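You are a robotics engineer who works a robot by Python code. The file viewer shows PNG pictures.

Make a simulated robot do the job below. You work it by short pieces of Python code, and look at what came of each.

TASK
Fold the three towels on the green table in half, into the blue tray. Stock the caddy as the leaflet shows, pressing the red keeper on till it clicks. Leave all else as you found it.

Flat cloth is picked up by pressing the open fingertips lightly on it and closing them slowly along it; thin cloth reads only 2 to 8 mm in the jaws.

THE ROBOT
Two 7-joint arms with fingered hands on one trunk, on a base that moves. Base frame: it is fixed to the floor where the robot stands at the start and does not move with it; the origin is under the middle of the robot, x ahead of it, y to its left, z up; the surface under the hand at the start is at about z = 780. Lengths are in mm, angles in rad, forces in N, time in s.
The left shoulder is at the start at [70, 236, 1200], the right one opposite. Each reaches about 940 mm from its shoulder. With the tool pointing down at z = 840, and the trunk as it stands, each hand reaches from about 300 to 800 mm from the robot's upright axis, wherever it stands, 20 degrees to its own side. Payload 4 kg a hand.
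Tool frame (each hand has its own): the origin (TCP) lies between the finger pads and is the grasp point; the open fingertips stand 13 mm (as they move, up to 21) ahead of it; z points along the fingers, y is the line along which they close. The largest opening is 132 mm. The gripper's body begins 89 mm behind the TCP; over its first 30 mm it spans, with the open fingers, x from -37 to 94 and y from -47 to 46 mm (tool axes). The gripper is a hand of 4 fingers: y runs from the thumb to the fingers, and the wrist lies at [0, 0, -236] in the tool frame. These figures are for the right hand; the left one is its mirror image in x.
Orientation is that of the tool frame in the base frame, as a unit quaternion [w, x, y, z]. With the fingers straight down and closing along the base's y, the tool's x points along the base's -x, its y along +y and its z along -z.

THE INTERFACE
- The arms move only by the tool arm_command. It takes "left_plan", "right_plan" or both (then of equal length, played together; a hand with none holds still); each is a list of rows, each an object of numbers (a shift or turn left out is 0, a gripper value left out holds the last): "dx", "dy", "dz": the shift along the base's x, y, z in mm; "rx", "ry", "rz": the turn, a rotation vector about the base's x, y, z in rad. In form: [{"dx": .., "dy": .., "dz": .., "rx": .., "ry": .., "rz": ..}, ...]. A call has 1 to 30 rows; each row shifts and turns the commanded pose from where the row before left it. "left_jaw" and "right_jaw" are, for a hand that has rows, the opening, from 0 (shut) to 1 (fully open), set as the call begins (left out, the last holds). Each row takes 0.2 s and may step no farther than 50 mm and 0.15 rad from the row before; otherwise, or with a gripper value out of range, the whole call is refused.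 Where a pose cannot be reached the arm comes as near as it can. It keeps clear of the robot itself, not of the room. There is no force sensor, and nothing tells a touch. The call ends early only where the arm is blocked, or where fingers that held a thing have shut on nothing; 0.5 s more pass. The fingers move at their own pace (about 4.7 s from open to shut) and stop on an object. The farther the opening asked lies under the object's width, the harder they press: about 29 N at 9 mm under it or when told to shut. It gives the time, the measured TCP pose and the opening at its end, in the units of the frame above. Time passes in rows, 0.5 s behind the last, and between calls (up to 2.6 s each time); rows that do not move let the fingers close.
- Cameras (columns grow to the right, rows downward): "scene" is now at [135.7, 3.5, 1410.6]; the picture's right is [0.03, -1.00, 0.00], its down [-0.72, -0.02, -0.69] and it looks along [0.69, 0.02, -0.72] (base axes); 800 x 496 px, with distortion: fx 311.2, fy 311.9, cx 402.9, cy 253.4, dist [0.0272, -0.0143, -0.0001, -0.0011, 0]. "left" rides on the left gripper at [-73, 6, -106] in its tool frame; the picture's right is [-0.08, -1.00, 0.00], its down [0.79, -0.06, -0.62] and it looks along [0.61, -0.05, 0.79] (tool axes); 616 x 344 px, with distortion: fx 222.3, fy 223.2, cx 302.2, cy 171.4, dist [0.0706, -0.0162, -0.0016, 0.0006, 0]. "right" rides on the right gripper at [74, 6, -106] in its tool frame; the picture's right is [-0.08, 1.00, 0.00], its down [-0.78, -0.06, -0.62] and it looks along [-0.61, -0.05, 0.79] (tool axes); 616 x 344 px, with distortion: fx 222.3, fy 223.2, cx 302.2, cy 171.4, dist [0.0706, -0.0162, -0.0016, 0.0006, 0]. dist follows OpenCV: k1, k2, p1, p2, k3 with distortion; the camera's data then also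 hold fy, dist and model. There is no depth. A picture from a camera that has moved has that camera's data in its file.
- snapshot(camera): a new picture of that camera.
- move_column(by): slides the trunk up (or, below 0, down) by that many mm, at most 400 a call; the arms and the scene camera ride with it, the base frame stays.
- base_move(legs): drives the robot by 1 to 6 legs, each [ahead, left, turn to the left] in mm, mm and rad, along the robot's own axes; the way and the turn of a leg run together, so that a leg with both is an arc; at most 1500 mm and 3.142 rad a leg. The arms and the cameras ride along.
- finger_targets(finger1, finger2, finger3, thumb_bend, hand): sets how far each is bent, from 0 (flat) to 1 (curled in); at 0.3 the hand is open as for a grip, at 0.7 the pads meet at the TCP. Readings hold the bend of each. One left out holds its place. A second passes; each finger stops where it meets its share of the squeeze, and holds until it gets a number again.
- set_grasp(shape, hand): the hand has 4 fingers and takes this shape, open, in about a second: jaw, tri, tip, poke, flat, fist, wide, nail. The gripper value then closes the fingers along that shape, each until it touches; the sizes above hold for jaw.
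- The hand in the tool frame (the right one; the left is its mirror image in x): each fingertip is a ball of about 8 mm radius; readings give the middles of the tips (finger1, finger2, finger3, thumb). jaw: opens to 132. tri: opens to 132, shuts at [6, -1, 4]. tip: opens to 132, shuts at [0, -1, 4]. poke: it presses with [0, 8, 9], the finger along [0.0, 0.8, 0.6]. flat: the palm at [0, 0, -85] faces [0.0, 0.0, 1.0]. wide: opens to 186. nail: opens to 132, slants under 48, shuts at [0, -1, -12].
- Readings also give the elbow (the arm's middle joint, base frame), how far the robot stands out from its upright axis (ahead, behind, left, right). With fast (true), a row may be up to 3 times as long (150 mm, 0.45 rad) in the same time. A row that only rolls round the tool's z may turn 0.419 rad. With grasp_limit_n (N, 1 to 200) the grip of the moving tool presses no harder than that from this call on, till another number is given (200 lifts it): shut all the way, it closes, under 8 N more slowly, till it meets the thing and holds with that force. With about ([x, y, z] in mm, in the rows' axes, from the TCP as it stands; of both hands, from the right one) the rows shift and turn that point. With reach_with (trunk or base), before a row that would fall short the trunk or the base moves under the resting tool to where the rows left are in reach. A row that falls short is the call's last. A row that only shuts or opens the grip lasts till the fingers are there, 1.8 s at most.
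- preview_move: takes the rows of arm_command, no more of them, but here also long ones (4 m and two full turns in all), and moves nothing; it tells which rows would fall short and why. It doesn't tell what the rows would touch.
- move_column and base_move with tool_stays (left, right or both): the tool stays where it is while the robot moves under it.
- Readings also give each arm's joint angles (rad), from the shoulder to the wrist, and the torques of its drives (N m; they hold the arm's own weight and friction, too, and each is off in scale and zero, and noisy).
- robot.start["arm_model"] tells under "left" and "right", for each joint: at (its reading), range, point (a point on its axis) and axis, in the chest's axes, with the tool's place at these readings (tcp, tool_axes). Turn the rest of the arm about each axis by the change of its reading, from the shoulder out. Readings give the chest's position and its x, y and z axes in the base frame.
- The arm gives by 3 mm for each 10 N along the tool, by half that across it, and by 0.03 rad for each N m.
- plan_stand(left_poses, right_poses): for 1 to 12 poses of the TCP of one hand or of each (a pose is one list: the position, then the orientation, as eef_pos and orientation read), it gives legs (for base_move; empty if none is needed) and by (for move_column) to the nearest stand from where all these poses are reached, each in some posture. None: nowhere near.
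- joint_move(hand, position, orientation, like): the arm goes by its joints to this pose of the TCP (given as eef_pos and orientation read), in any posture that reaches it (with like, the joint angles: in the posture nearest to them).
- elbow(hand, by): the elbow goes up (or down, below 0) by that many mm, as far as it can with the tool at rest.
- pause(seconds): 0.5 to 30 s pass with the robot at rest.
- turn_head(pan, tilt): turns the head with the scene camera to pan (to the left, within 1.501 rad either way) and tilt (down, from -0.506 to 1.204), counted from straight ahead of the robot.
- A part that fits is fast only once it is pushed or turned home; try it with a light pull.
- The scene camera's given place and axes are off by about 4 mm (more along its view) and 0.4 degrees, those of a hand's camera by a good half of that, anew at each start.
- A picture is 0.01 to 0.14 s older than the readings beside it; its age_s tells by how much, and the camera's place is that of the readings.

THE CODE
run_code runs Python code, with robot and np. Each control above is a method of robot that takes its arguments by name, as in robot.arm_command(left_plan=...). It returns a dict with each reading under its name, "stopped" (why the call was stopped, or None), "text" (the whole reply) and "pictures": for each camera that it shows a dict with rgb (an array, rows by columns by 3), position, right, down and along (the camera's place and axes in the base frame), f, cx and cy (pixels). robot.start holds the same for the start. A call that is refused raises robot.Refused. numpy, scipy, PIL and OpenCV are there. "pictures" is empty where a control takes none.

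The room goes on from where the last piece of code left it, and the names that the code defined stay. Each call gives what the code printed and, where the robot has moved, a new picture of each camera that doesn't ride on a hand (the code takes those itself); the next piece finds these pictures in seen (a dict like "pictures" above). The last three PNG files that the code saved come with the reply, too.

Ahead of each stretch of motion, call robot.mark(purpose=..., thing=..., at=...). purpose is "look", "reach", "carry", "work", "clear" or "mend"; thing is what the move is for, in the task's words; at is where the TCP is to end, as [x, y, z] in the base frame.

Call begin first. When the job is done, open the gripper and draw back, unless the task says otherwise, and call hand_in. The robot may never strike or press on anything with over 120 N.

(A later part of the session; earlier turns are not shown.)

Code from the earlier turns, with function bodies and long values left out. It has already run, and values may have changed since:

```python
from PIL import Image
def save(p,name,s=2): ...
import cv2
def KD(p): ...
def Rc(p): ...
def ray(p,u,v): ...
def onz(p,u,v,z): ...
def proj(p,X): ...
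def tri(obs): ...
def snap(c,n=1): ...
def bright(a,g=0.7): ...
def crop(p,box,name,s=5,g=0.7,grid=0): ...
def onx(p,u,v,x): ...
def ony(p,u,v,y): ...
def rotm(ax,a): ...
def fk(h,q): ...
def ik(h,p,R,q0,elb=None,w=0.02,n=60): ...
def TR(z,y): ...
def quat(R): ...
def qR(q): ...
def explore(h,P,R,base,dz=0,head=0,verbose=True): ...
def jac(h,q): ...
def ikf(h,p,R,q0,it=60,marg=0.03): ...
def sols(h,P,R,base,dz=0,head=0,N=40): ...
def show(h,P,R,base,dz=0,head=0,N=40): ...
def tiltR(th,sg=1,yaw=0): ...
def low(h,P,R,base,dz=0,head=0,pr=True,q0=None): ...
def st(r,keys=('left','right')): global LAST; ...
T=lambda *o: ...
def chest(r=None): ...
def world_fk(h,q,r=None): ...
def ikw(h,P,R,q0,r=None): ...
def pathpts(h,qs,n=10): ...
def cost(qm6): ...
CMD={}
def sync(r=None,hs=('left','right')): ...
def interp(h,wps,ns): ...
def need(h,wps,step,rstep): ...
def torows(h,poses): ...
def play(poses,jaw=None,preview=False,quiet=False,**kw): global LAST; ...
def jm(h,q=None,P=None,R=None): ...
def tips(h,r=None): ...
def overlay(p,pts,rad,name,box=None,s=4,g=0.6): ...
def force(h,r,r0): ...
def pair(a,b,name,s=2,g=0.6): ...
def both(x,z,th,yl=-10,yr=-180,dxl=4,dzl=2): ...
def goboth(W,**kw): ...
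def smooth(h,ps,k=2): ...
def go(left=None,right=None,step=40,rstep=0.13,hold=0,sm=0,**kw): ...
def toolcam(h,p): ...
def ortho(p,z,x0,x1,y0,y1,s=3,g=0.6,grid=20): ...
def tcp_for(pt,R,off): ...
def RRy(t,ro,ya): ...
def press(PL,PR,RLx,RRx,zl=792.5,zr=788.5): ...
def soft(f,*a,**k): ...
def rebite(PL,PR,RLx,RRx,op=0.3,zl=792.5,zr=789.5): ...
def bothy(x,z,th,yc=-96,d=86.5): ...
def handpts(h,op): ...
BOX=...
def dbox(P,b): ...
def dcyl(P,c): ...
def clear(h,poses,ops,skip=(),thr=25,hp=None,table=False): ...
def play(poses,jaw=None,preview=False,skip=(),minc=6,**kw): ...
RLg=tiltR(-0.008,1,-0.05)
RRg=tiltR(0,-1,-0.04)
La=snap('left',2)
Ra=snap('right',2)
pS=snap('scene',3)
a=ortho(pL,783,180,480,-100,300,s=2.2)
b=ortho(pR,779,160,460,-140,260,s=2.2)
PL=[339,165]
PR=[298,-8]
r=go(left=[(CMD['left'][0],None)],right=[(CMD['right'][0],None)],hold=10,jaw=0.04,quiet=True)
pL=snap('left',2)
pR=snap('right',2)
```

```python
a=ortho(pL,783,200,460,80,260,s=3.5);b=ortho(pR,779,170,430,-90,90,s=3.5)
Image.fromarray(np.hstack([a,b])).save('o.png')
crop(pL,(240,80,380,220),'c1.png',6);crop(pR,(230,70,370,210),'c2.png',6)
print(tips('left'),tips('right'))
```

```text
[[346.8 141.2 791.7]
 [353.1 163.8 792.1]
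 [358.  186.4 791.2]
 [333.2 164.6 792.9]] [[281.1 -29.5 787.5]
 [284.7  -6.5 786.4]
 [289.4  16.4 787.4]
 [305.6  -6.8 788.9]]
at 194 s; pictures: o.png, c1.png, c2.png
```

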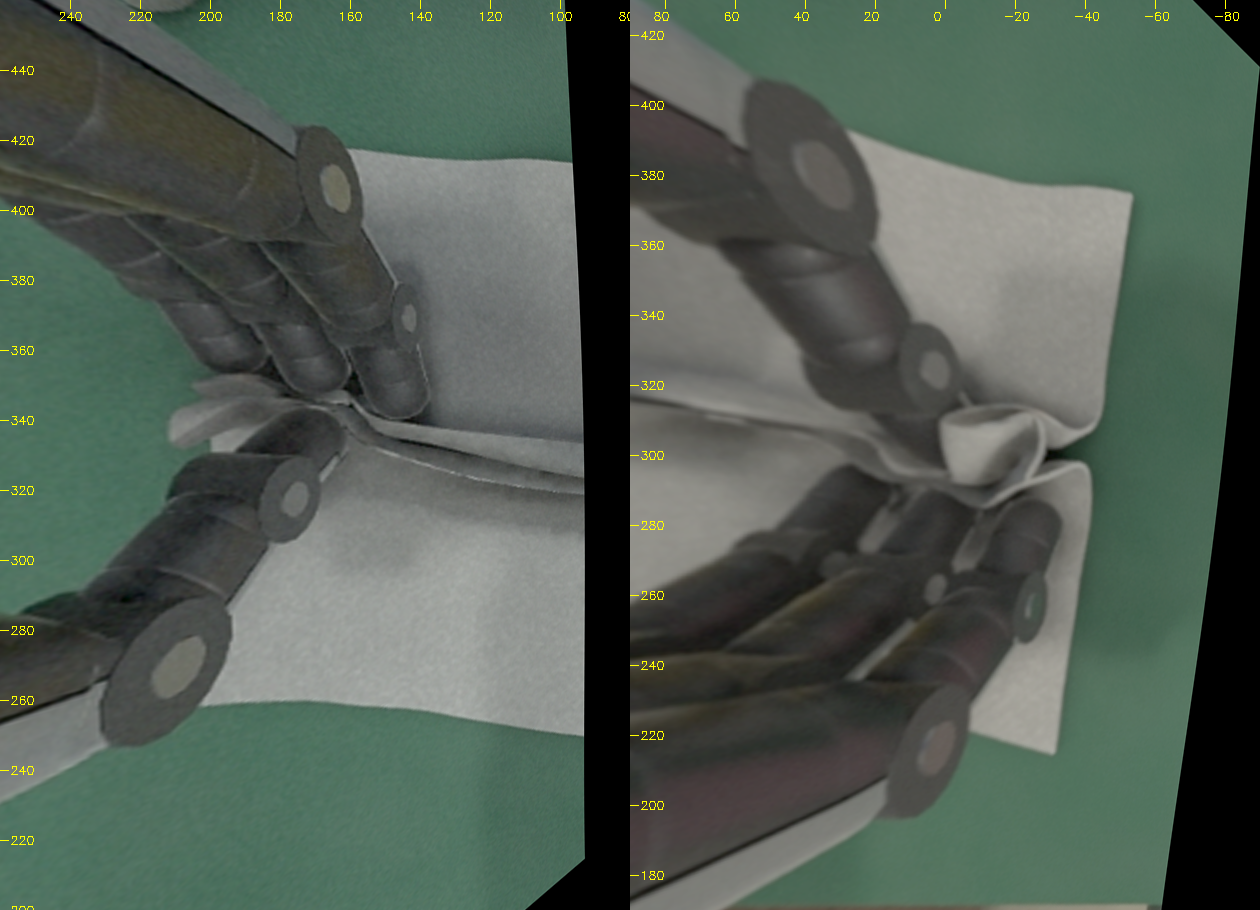

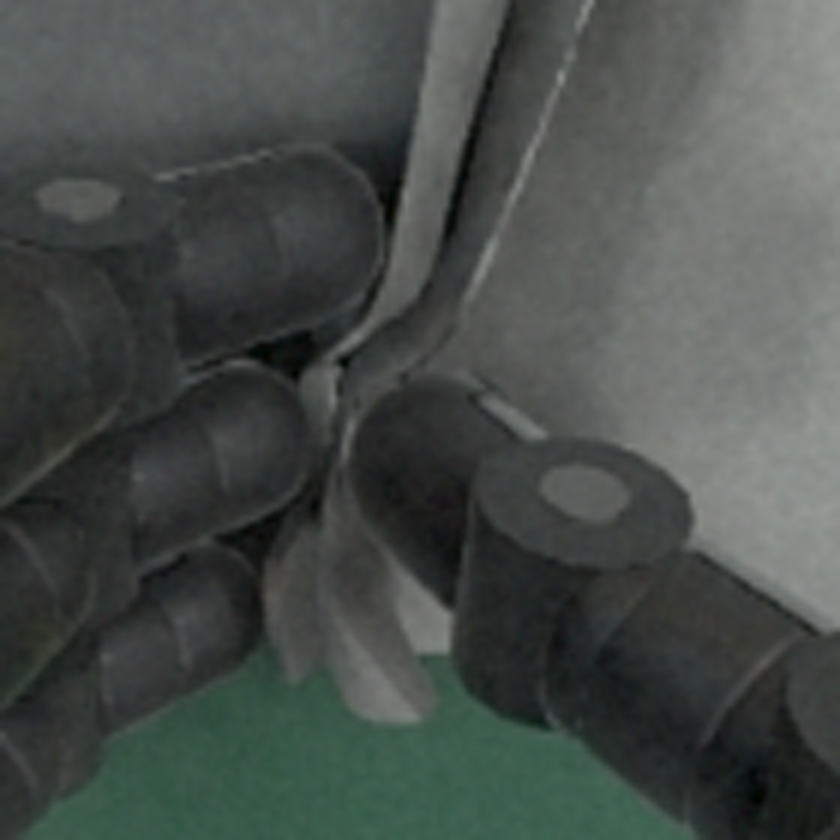

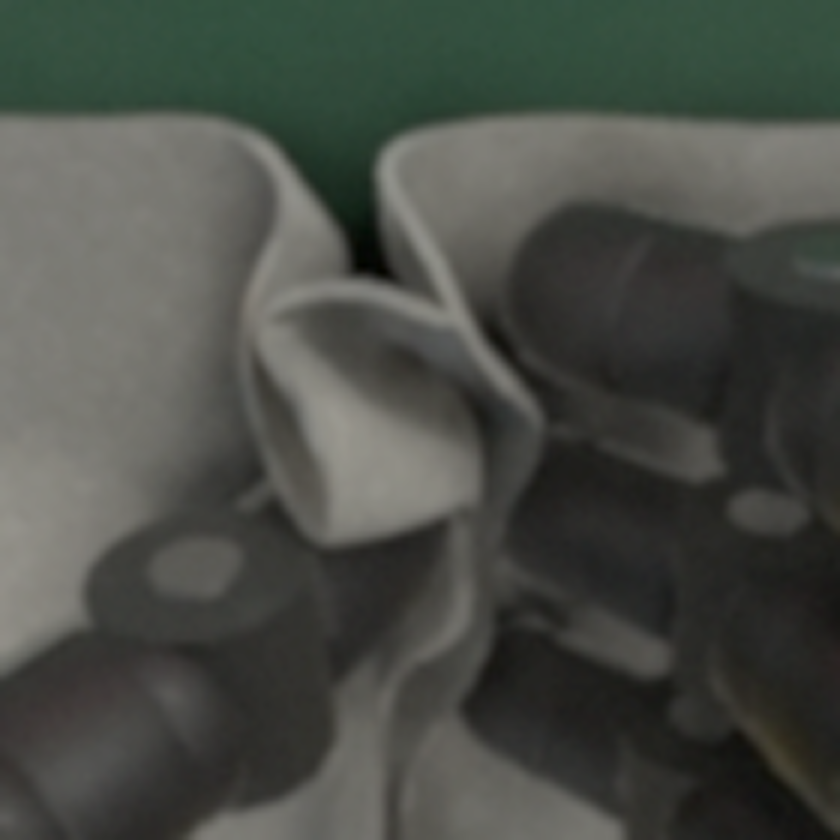

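```python
robot.mark(purpose='carry',thing='grey towel',at=[322,165,925])
r=go(left=[(CMD['left'][0],None)],right=[(CMD['right'][0],None)],hold=2,jaw=0,grasp_limit_n=12,quiet=True);st(r)
r=soft(go,left=[([339,165,805],RLg),([330,165,860],tiltR(0.05,1,0.03)),([324,165,925],tiltR(0.2,1))],right=[([298,-8,801],RRg),([306,-8,856],tiltR(0.05,-1,0.02)),([314,-8,921],tiltR(0.2,-1))],step=[5,14,20],quiet=True);st(r)
pL=snap('left',2);pR=snap('right',2)
Image.fromarray(np.vstack([cv2.resize(bright(p['rgb'],0.6),None,fx=2,fy=2,interpolation=cv2.INTER_CUBIC) for p in (pL,pR)])).save('h.png')
```

```text
stopped None t 194.9 base [-147.7, -80.7, -0.007] chest [-147.0, -83.7, 1400.3] out [540.0, 290.0, 300.0, 300.0]
  left [341.0, 164.6, 796.8] [-0.001, 0.726, 0.688, 0.0] open 2.7 elb [-18.9, 153.1, 1057.1] 
     q [0.084, 0.005, -0.003, 1.511, 0.175, -1.595, -0.222] tq [4.54, 0.54, -3.29, 4.68, 0.01, -0.67, 0.09]
  right [296.5, -7.1, 791.7] [-0.001, -0.693, 0.721, 0.001] open 3.1 elb [226.0, -234.1, 1260.1] 
     q [1.189, -0.175, -2.089, 1.056, -1.004, -0.122, -0.241] tq [20.89, -4.82, 4.61, -1.67, 0.55, -0.66, 0.18]
stopped None t 197.5 base [-147.7, -80.7, -0.007] chest [-146.5, -83.0, 1398.7] out [520.0, 290.0, 300.0, 300.0]
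  left [324.0, 165.2, 925.6] [0.072, 0.703, 0.704, 0.07] open 1.6 elb [-68.0, 167.2, 1050.7] 
     q [-0.059, 0.049, -0.033, 2.023, 0.215, -1.763, -0.162] tq [7.16, 1.35, -2.96, 7.17, -0.08, 0.39, 0.15]
  right [313.5, -7.9, 921.1] [0.07, -0.703, 0.704, -0.071] open 2.3 elb [259.0, -265.8, 1344.0] 
     q [1.445, -0.075, -1.974, 1.522, -1.178, -0.309, 0.03] tq [23.1, -2.2, 6.43, -0.63, -0.41, -0.14, 0.16]
at 198 s; pictures: scene, h.png
```

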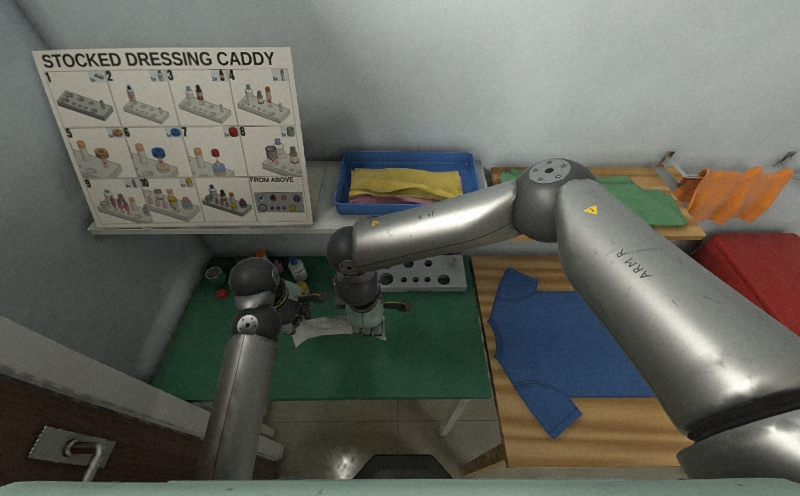

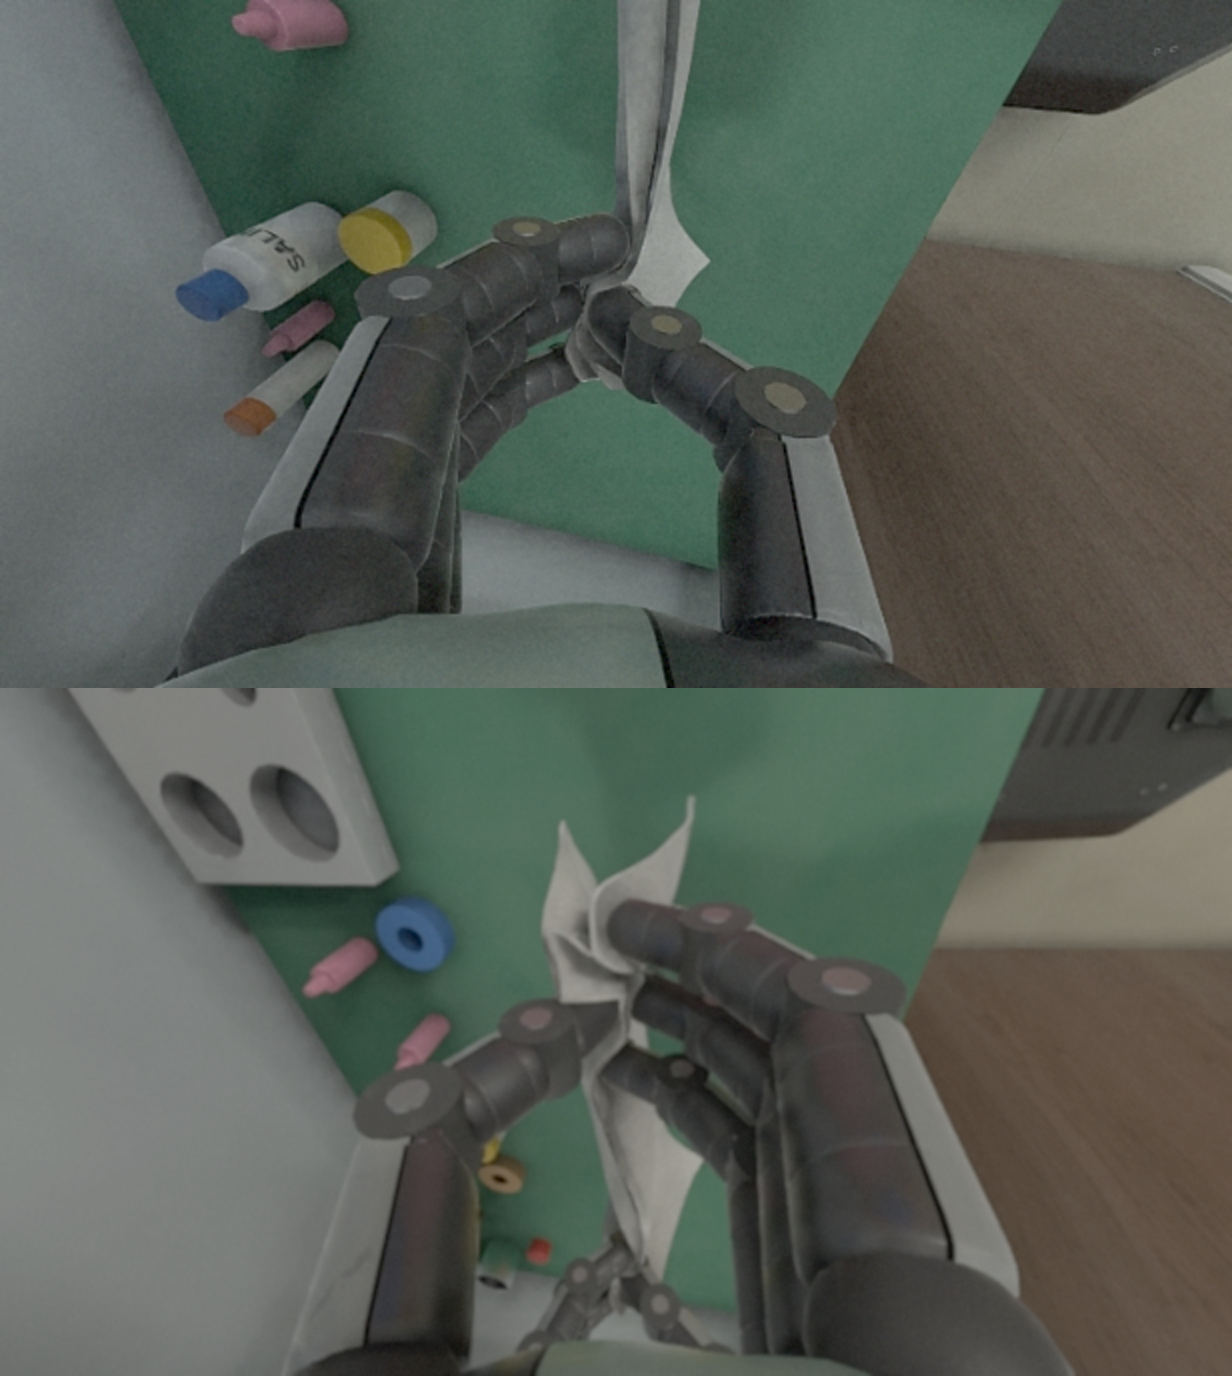

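```python
S10=snap('scene',3); L10=pL; R10=pR
robot.mark(purpose='carry',thing='grey towel',at=[578,-10,1270])
r=soft(goboth,[bothy(350,1120,0.72,-60),bothy(385,1280,1.05),bothy(540,1286,1.0),bothy(574,1268,0.93)],step=[32,30,25,15],sm=2,quiet=True);st(r)
pL=snap('left',2);pR=snap('right',2);pS=snap('scene',3)
Image.fromarray(np.vstack([cv2.resize(bright(p['rgb'],0.6),None,fx=2,fy=2,interpolation=cv2.INTER_CUBIC) for p in (pL,pR)])).save('h.png')
crop(pS,(310,70,510,230),'c1.png',6,grid=20)
```

```text
stopped None t 203.9 base [-147.7, -80.7, -0.007] chest [-143.8, -84.6, 1400.0] out [750.0, 290.0, 310.0, 410.0]
  left [578.8, -9.5, 1270.2] [0.319, 0.632, 0.632, 0.316] open 1.6 elb [183.1, 164.2, 1170.1] 
     q [0.77, 0.082, -0.471, 1.794, -0.089, -1.611, 0.571] tq [17.5, -0.12, 1.14, 5.57, 0.51, 0.45, 0.13]
  right [570.2, -183.4, 1265.4] [-0.317, 0.633, -0.632, 0.316] open 2.3 elb [203.0, -416.0, 1579.1] 
     q [2.185, 0.351, -2.175, 1.789, -0.915, -0.435, -0.194] tq [24.27, -0.64, 5.33, -4.53, -0.43, -0.99, 0.16]
at 205 s; pictures: scene, h.png, c1.png
```

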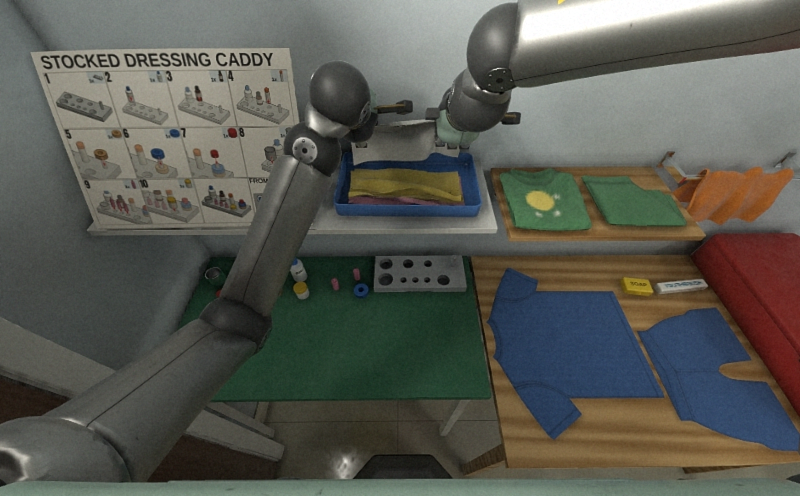

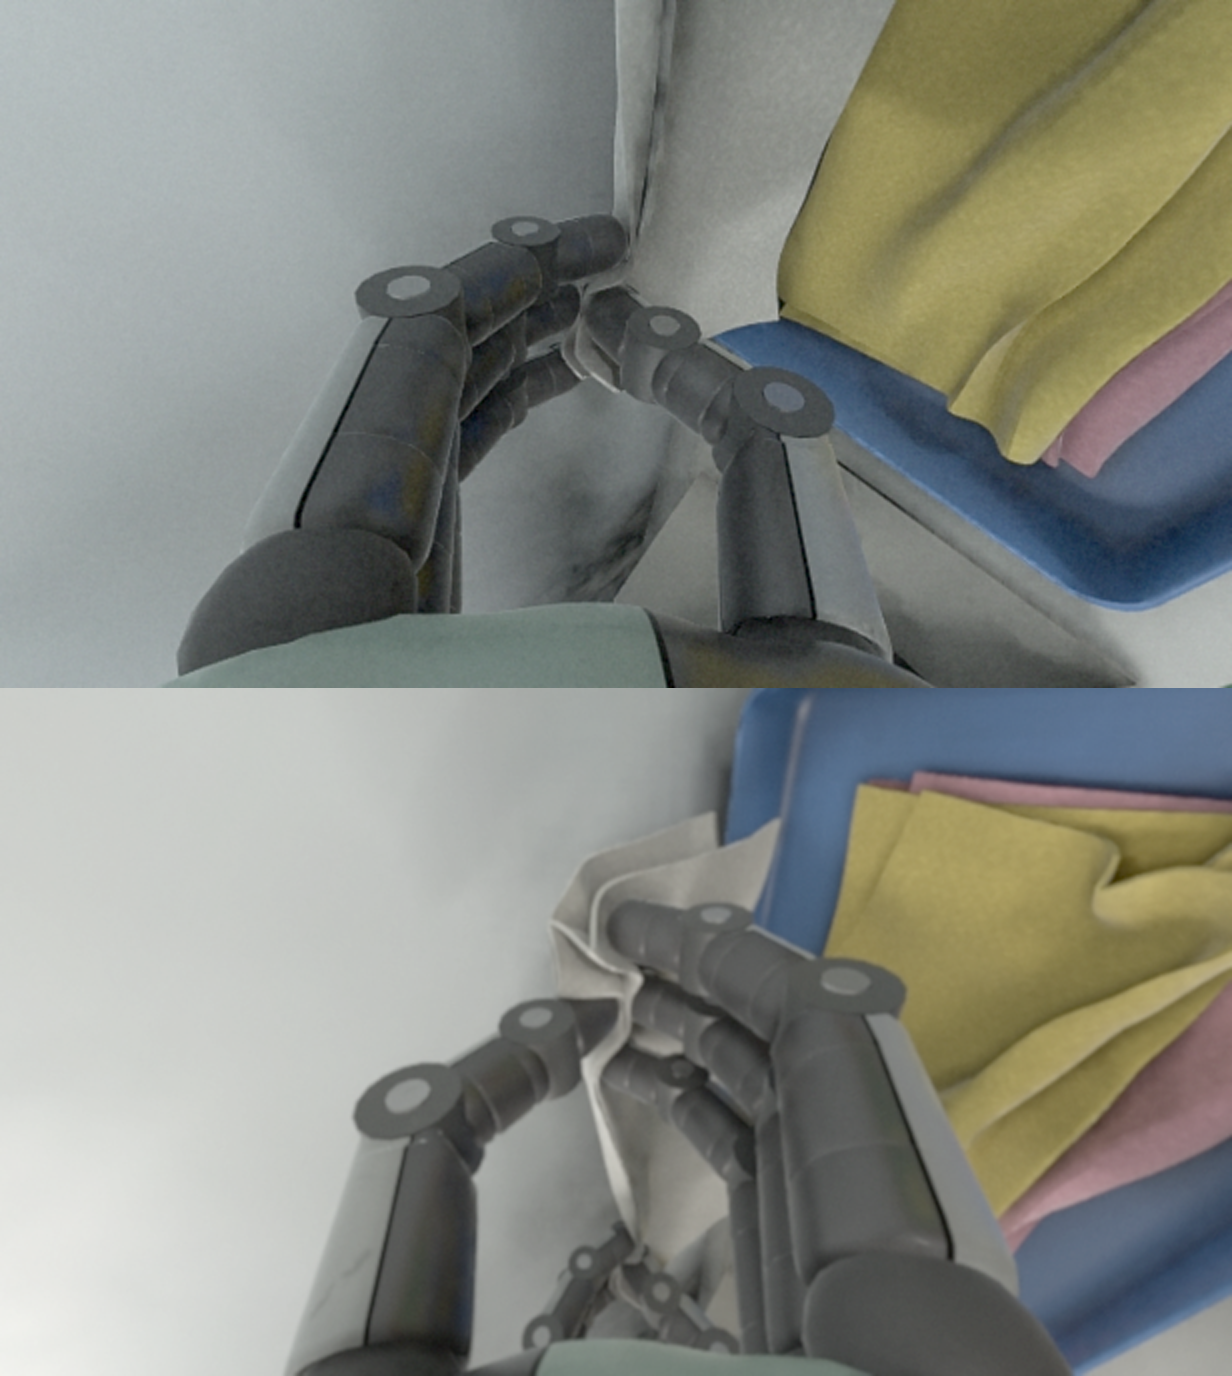

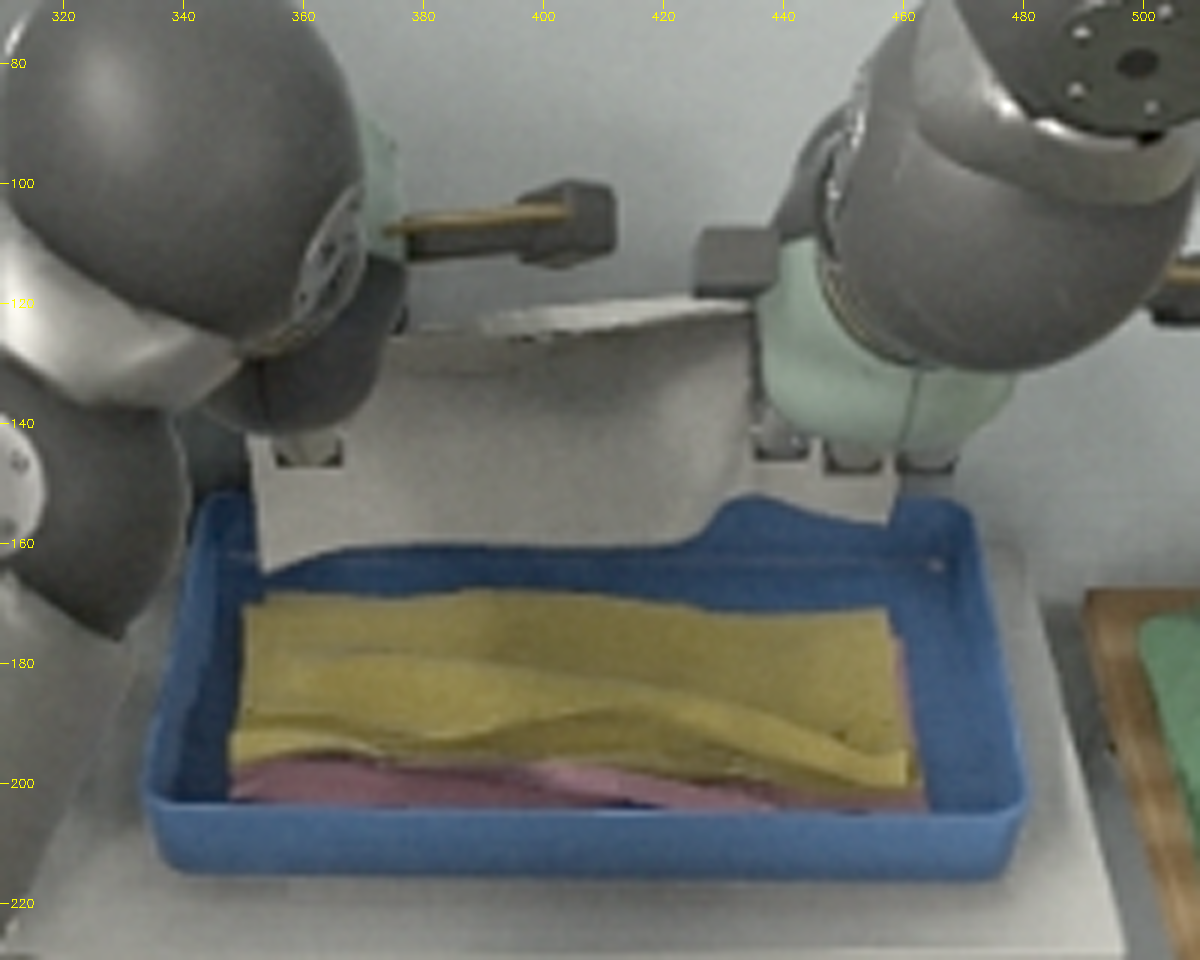

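```python
print(T((pS,457.8,156.7),(pR,389.3,65)))
print(T((pS,353.5,164.6),(pL,390,160)))
for y in(-215,-220,-225): print(ony(pR,357,62,y), ony(pR,389.3,65,y))
for y in(25,30,35): print(ony(pL,390,160,y))
S11=pS
```

```text
([581.4, -213.0, 1185.8], [[0.9, 1.1], [-4.5, 3.8]])
([574.7, 23.4, 1173.7], [[-0.0, -0.0], [0.2, -0.1]])
[ 603.7 -215.  1188.6] [ 580.1 -215.  1183.5]
[ 589.4 -220.  1204.7] [ 568.6 -220.  1200.2]
[ 575.1 -225.  1220.8] [ 557.1 -225.  1216.9]
[ 575.9   25.  1171.4]
[ 579.5   30.  1163.6]
[ 583.2   35.  1155.9]
at 205 s; pictures: none, as the robot has not moved
```

```python
robot.mark(purpose='carry',thing='grey towel',at=[516,-10,1196])
r0=LAST
r=soft(goboth,[bothy(586,1254,0.9),bothy(577,1234,0.8),bothy(540,1202,0.66),bothy(520,1196,0.6)],step=11,skip=('shelf','back'),quiet=True);st(r)
pL=snap('left',2);pR=snap('right',2);pS=snap('scene',3)
Image.fromarray(np.vstack([cv2.resize(bright(p['rgb'],0.6),None,fx=2,fy=2,interpolation=cv2.INTER_CUBIC) for p in (pL,pR)])).save('h.png')
crop(pS,(310,90,510,230),'c1.png',6,grid=20)
```

```text
stopped None t 207.2 base [-147.7, -80.7, -0.007] chest [-145.0, -84.8, 1400.7] out [700.0, 290.0, 300.0, 410.0]
  left [524.2, -8.7, 1198.5] [0.211, 0.674, 0.676, 0.208] open 1.6 elb [157.9, 120.2, 1146.9] 
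     q [0.667, -0.056, -0.349, 1.791, -0.103, -1.868, 0.457] tq [17.62, -1.68, -1.53, 5.68, 0.2, 0.43, 0.15]
  right [516.0, -183.5, 1193.8] [0.211, -0.674, 0.676, -0.21] open 2.3 elb [213.1, -415.0, 1561.9] 
     q [2.122, 0.347, -2.149, 1.773, -0.99, -0.164, -0.18] tq [23.71, -0.49, 5.68, -4.12, -0.32, -0.57, 0.13]
at 207 s; pictures: scene, h.png, c1.png
```

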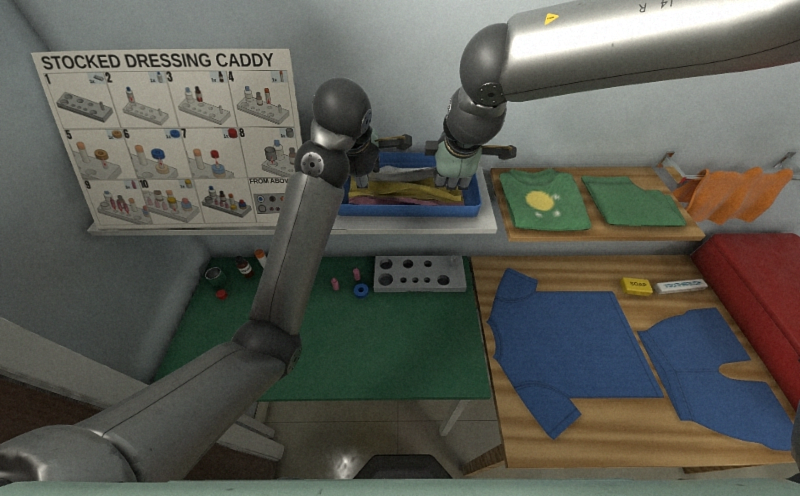

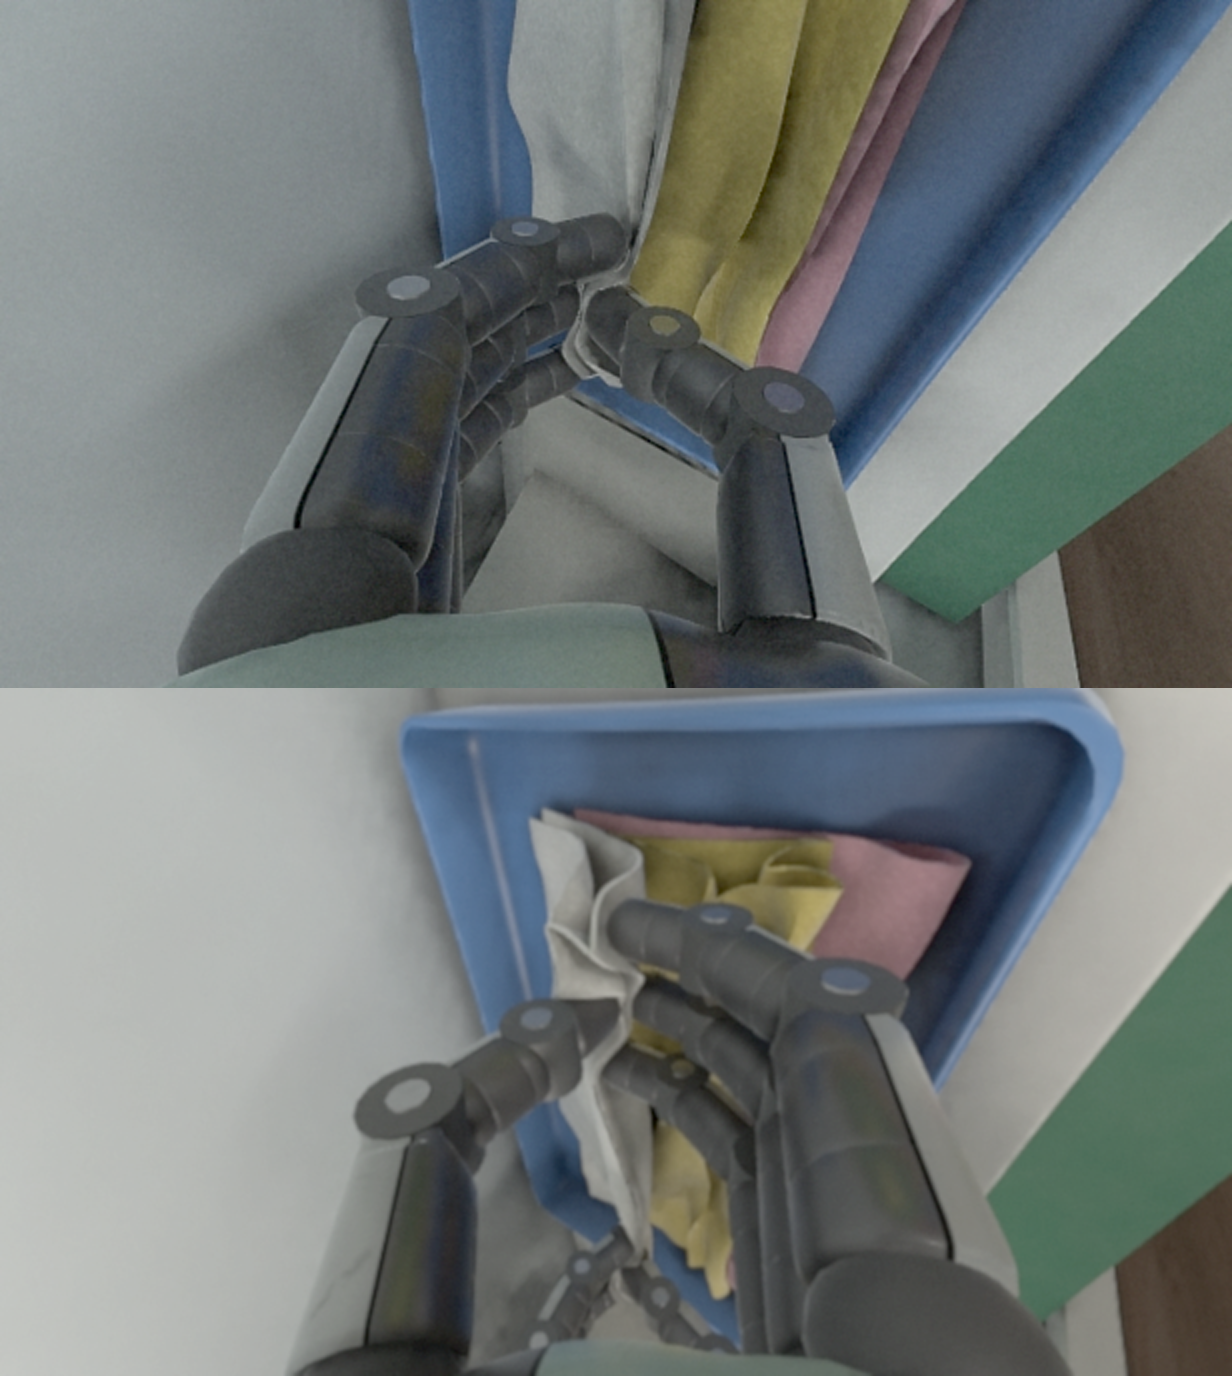

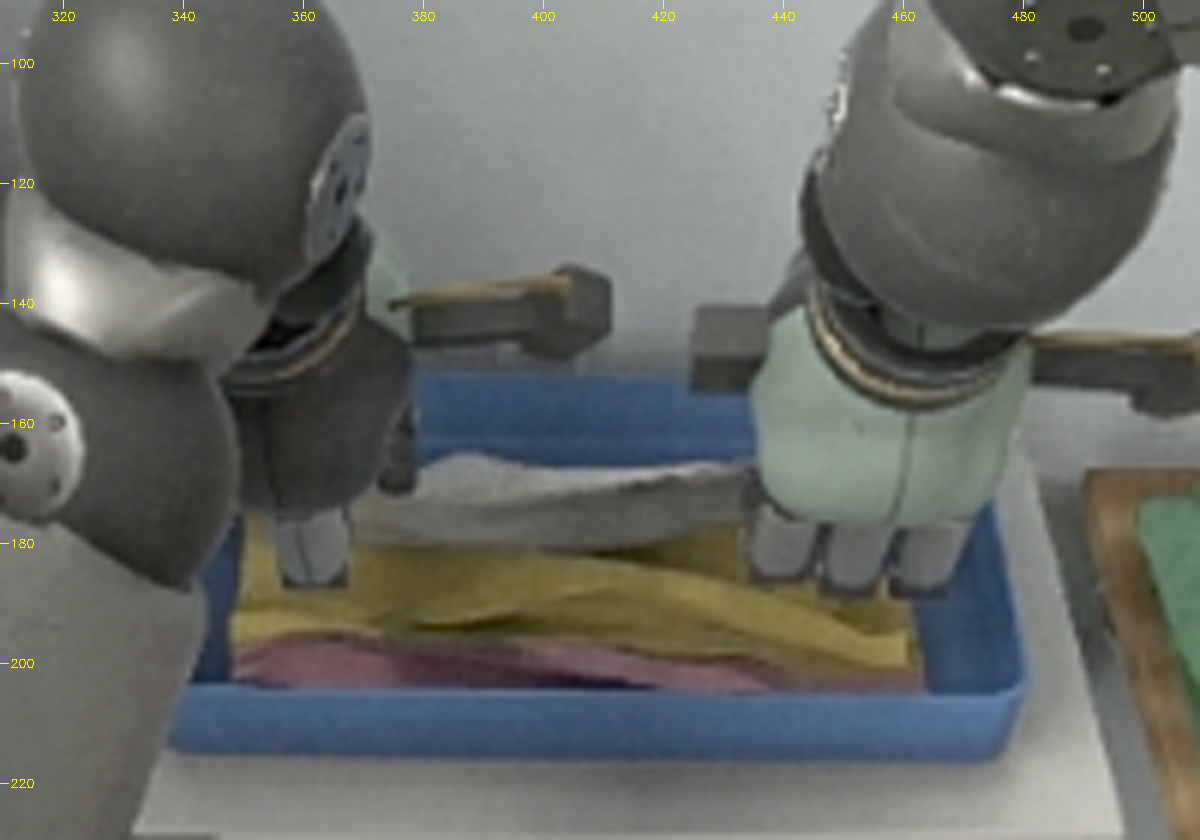

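```python
r=soft(goboth,[bothy(504,1192,0.6)],step=8,skip=('shelf','back'),quiet=True)
robot.mark(purpose='clear',thing='grey towel',at=[470,-10,1235])
r=soft(goboth,[bothy(500,1194,0.6),bothy(493,1207,0.62),bothy(465,1233,0.75)],step=[1.4,4,12],jaw=0.3,skip=('shelf','back'),quiet=True);st(r)
pL=snap('left',2);pR=snap('right',2);pS=snap('scene',3)
Image.fromarray(np.vstack([cv2.resize(bright(p['rgb'],0.6),None,fx=2,fy=2,interpolation=cv2.INTER_CUBIC) for p in (pL,pR)])).save('h.png')
crop(pS,(310,90,510,230),'c1.png',6,grid=20)
```

```text
stopped None t 211.9 base [-147.7, -80.7, -0.007] chest [-145.9, -84.5, 1400.6] out [660.0, 290.0, 300.0, 420.0]
  left [469.1, -8.4, 1235.5] [0.259, 0.657, 0.659, 0.257] open 38.6 elb [140.0, 147.0, 1130.3] 
     q [0.599, 0.03, -0.443, 2.068, -0.112, -1.922, 0.555] tq [15.19, -2.76, -1.03, 4.56, 0.31, 0.67, 0.12]
  right [460.4, -182.0, 1231.5] [0.261, -0.657, 0.658, -0.258] open 38.2 elb [191.0, -431.1, 1589.1] 
     q [2.224, 0.398, -2.103, 2.07, -1.091, -0.347, 0.042] tq [20.4, -1.66, 5.86, -4.08, 0.0, -0.63, 0.04]
at 212 s; pictures: scene, h.png, c1.png
```

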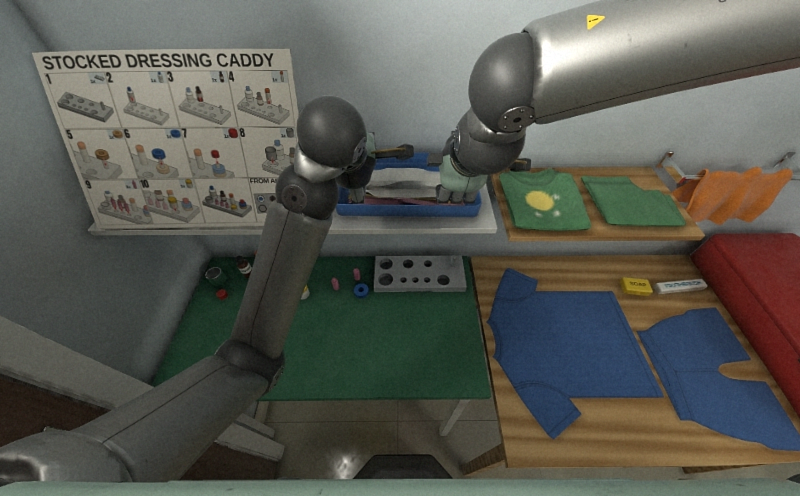

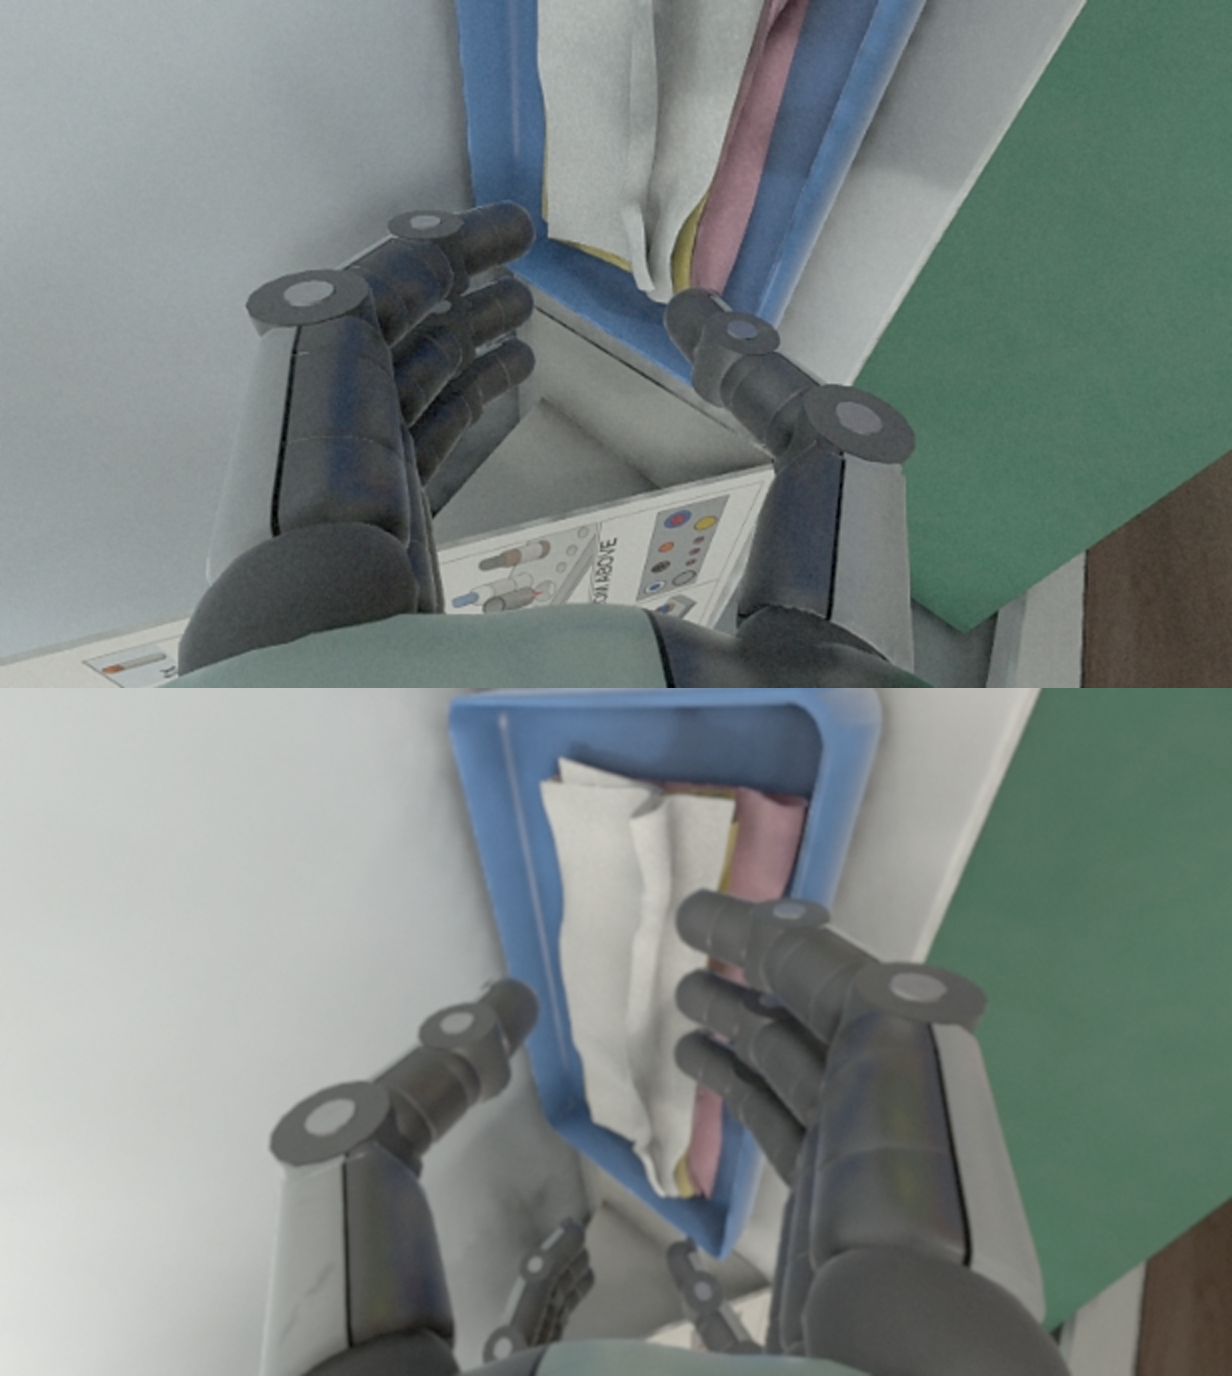

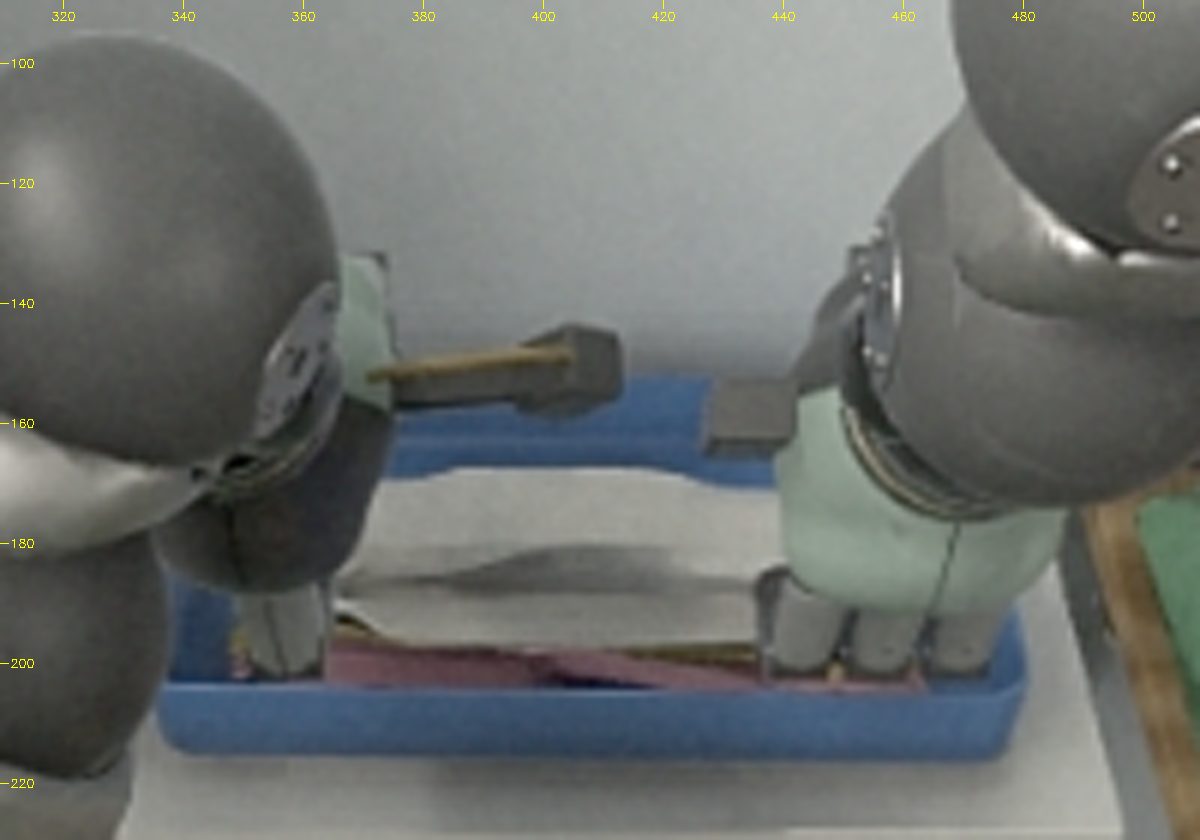

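```python
a=ortho(pL,1160,440,640,-110,70,s=4);b=ortho(pR,1156,440,640,-260,60,s=4)
Image.fromarray(np.hstack([a,b])).save('o.png')
crop(pL,(250,70,380,170),'c1.png',8,grid=20);crop(pR,(250,15,420,130),'c2.png',7,grid=20)
```

```text
at 212 s; pictures: o.png, c1.png, c2.png
```

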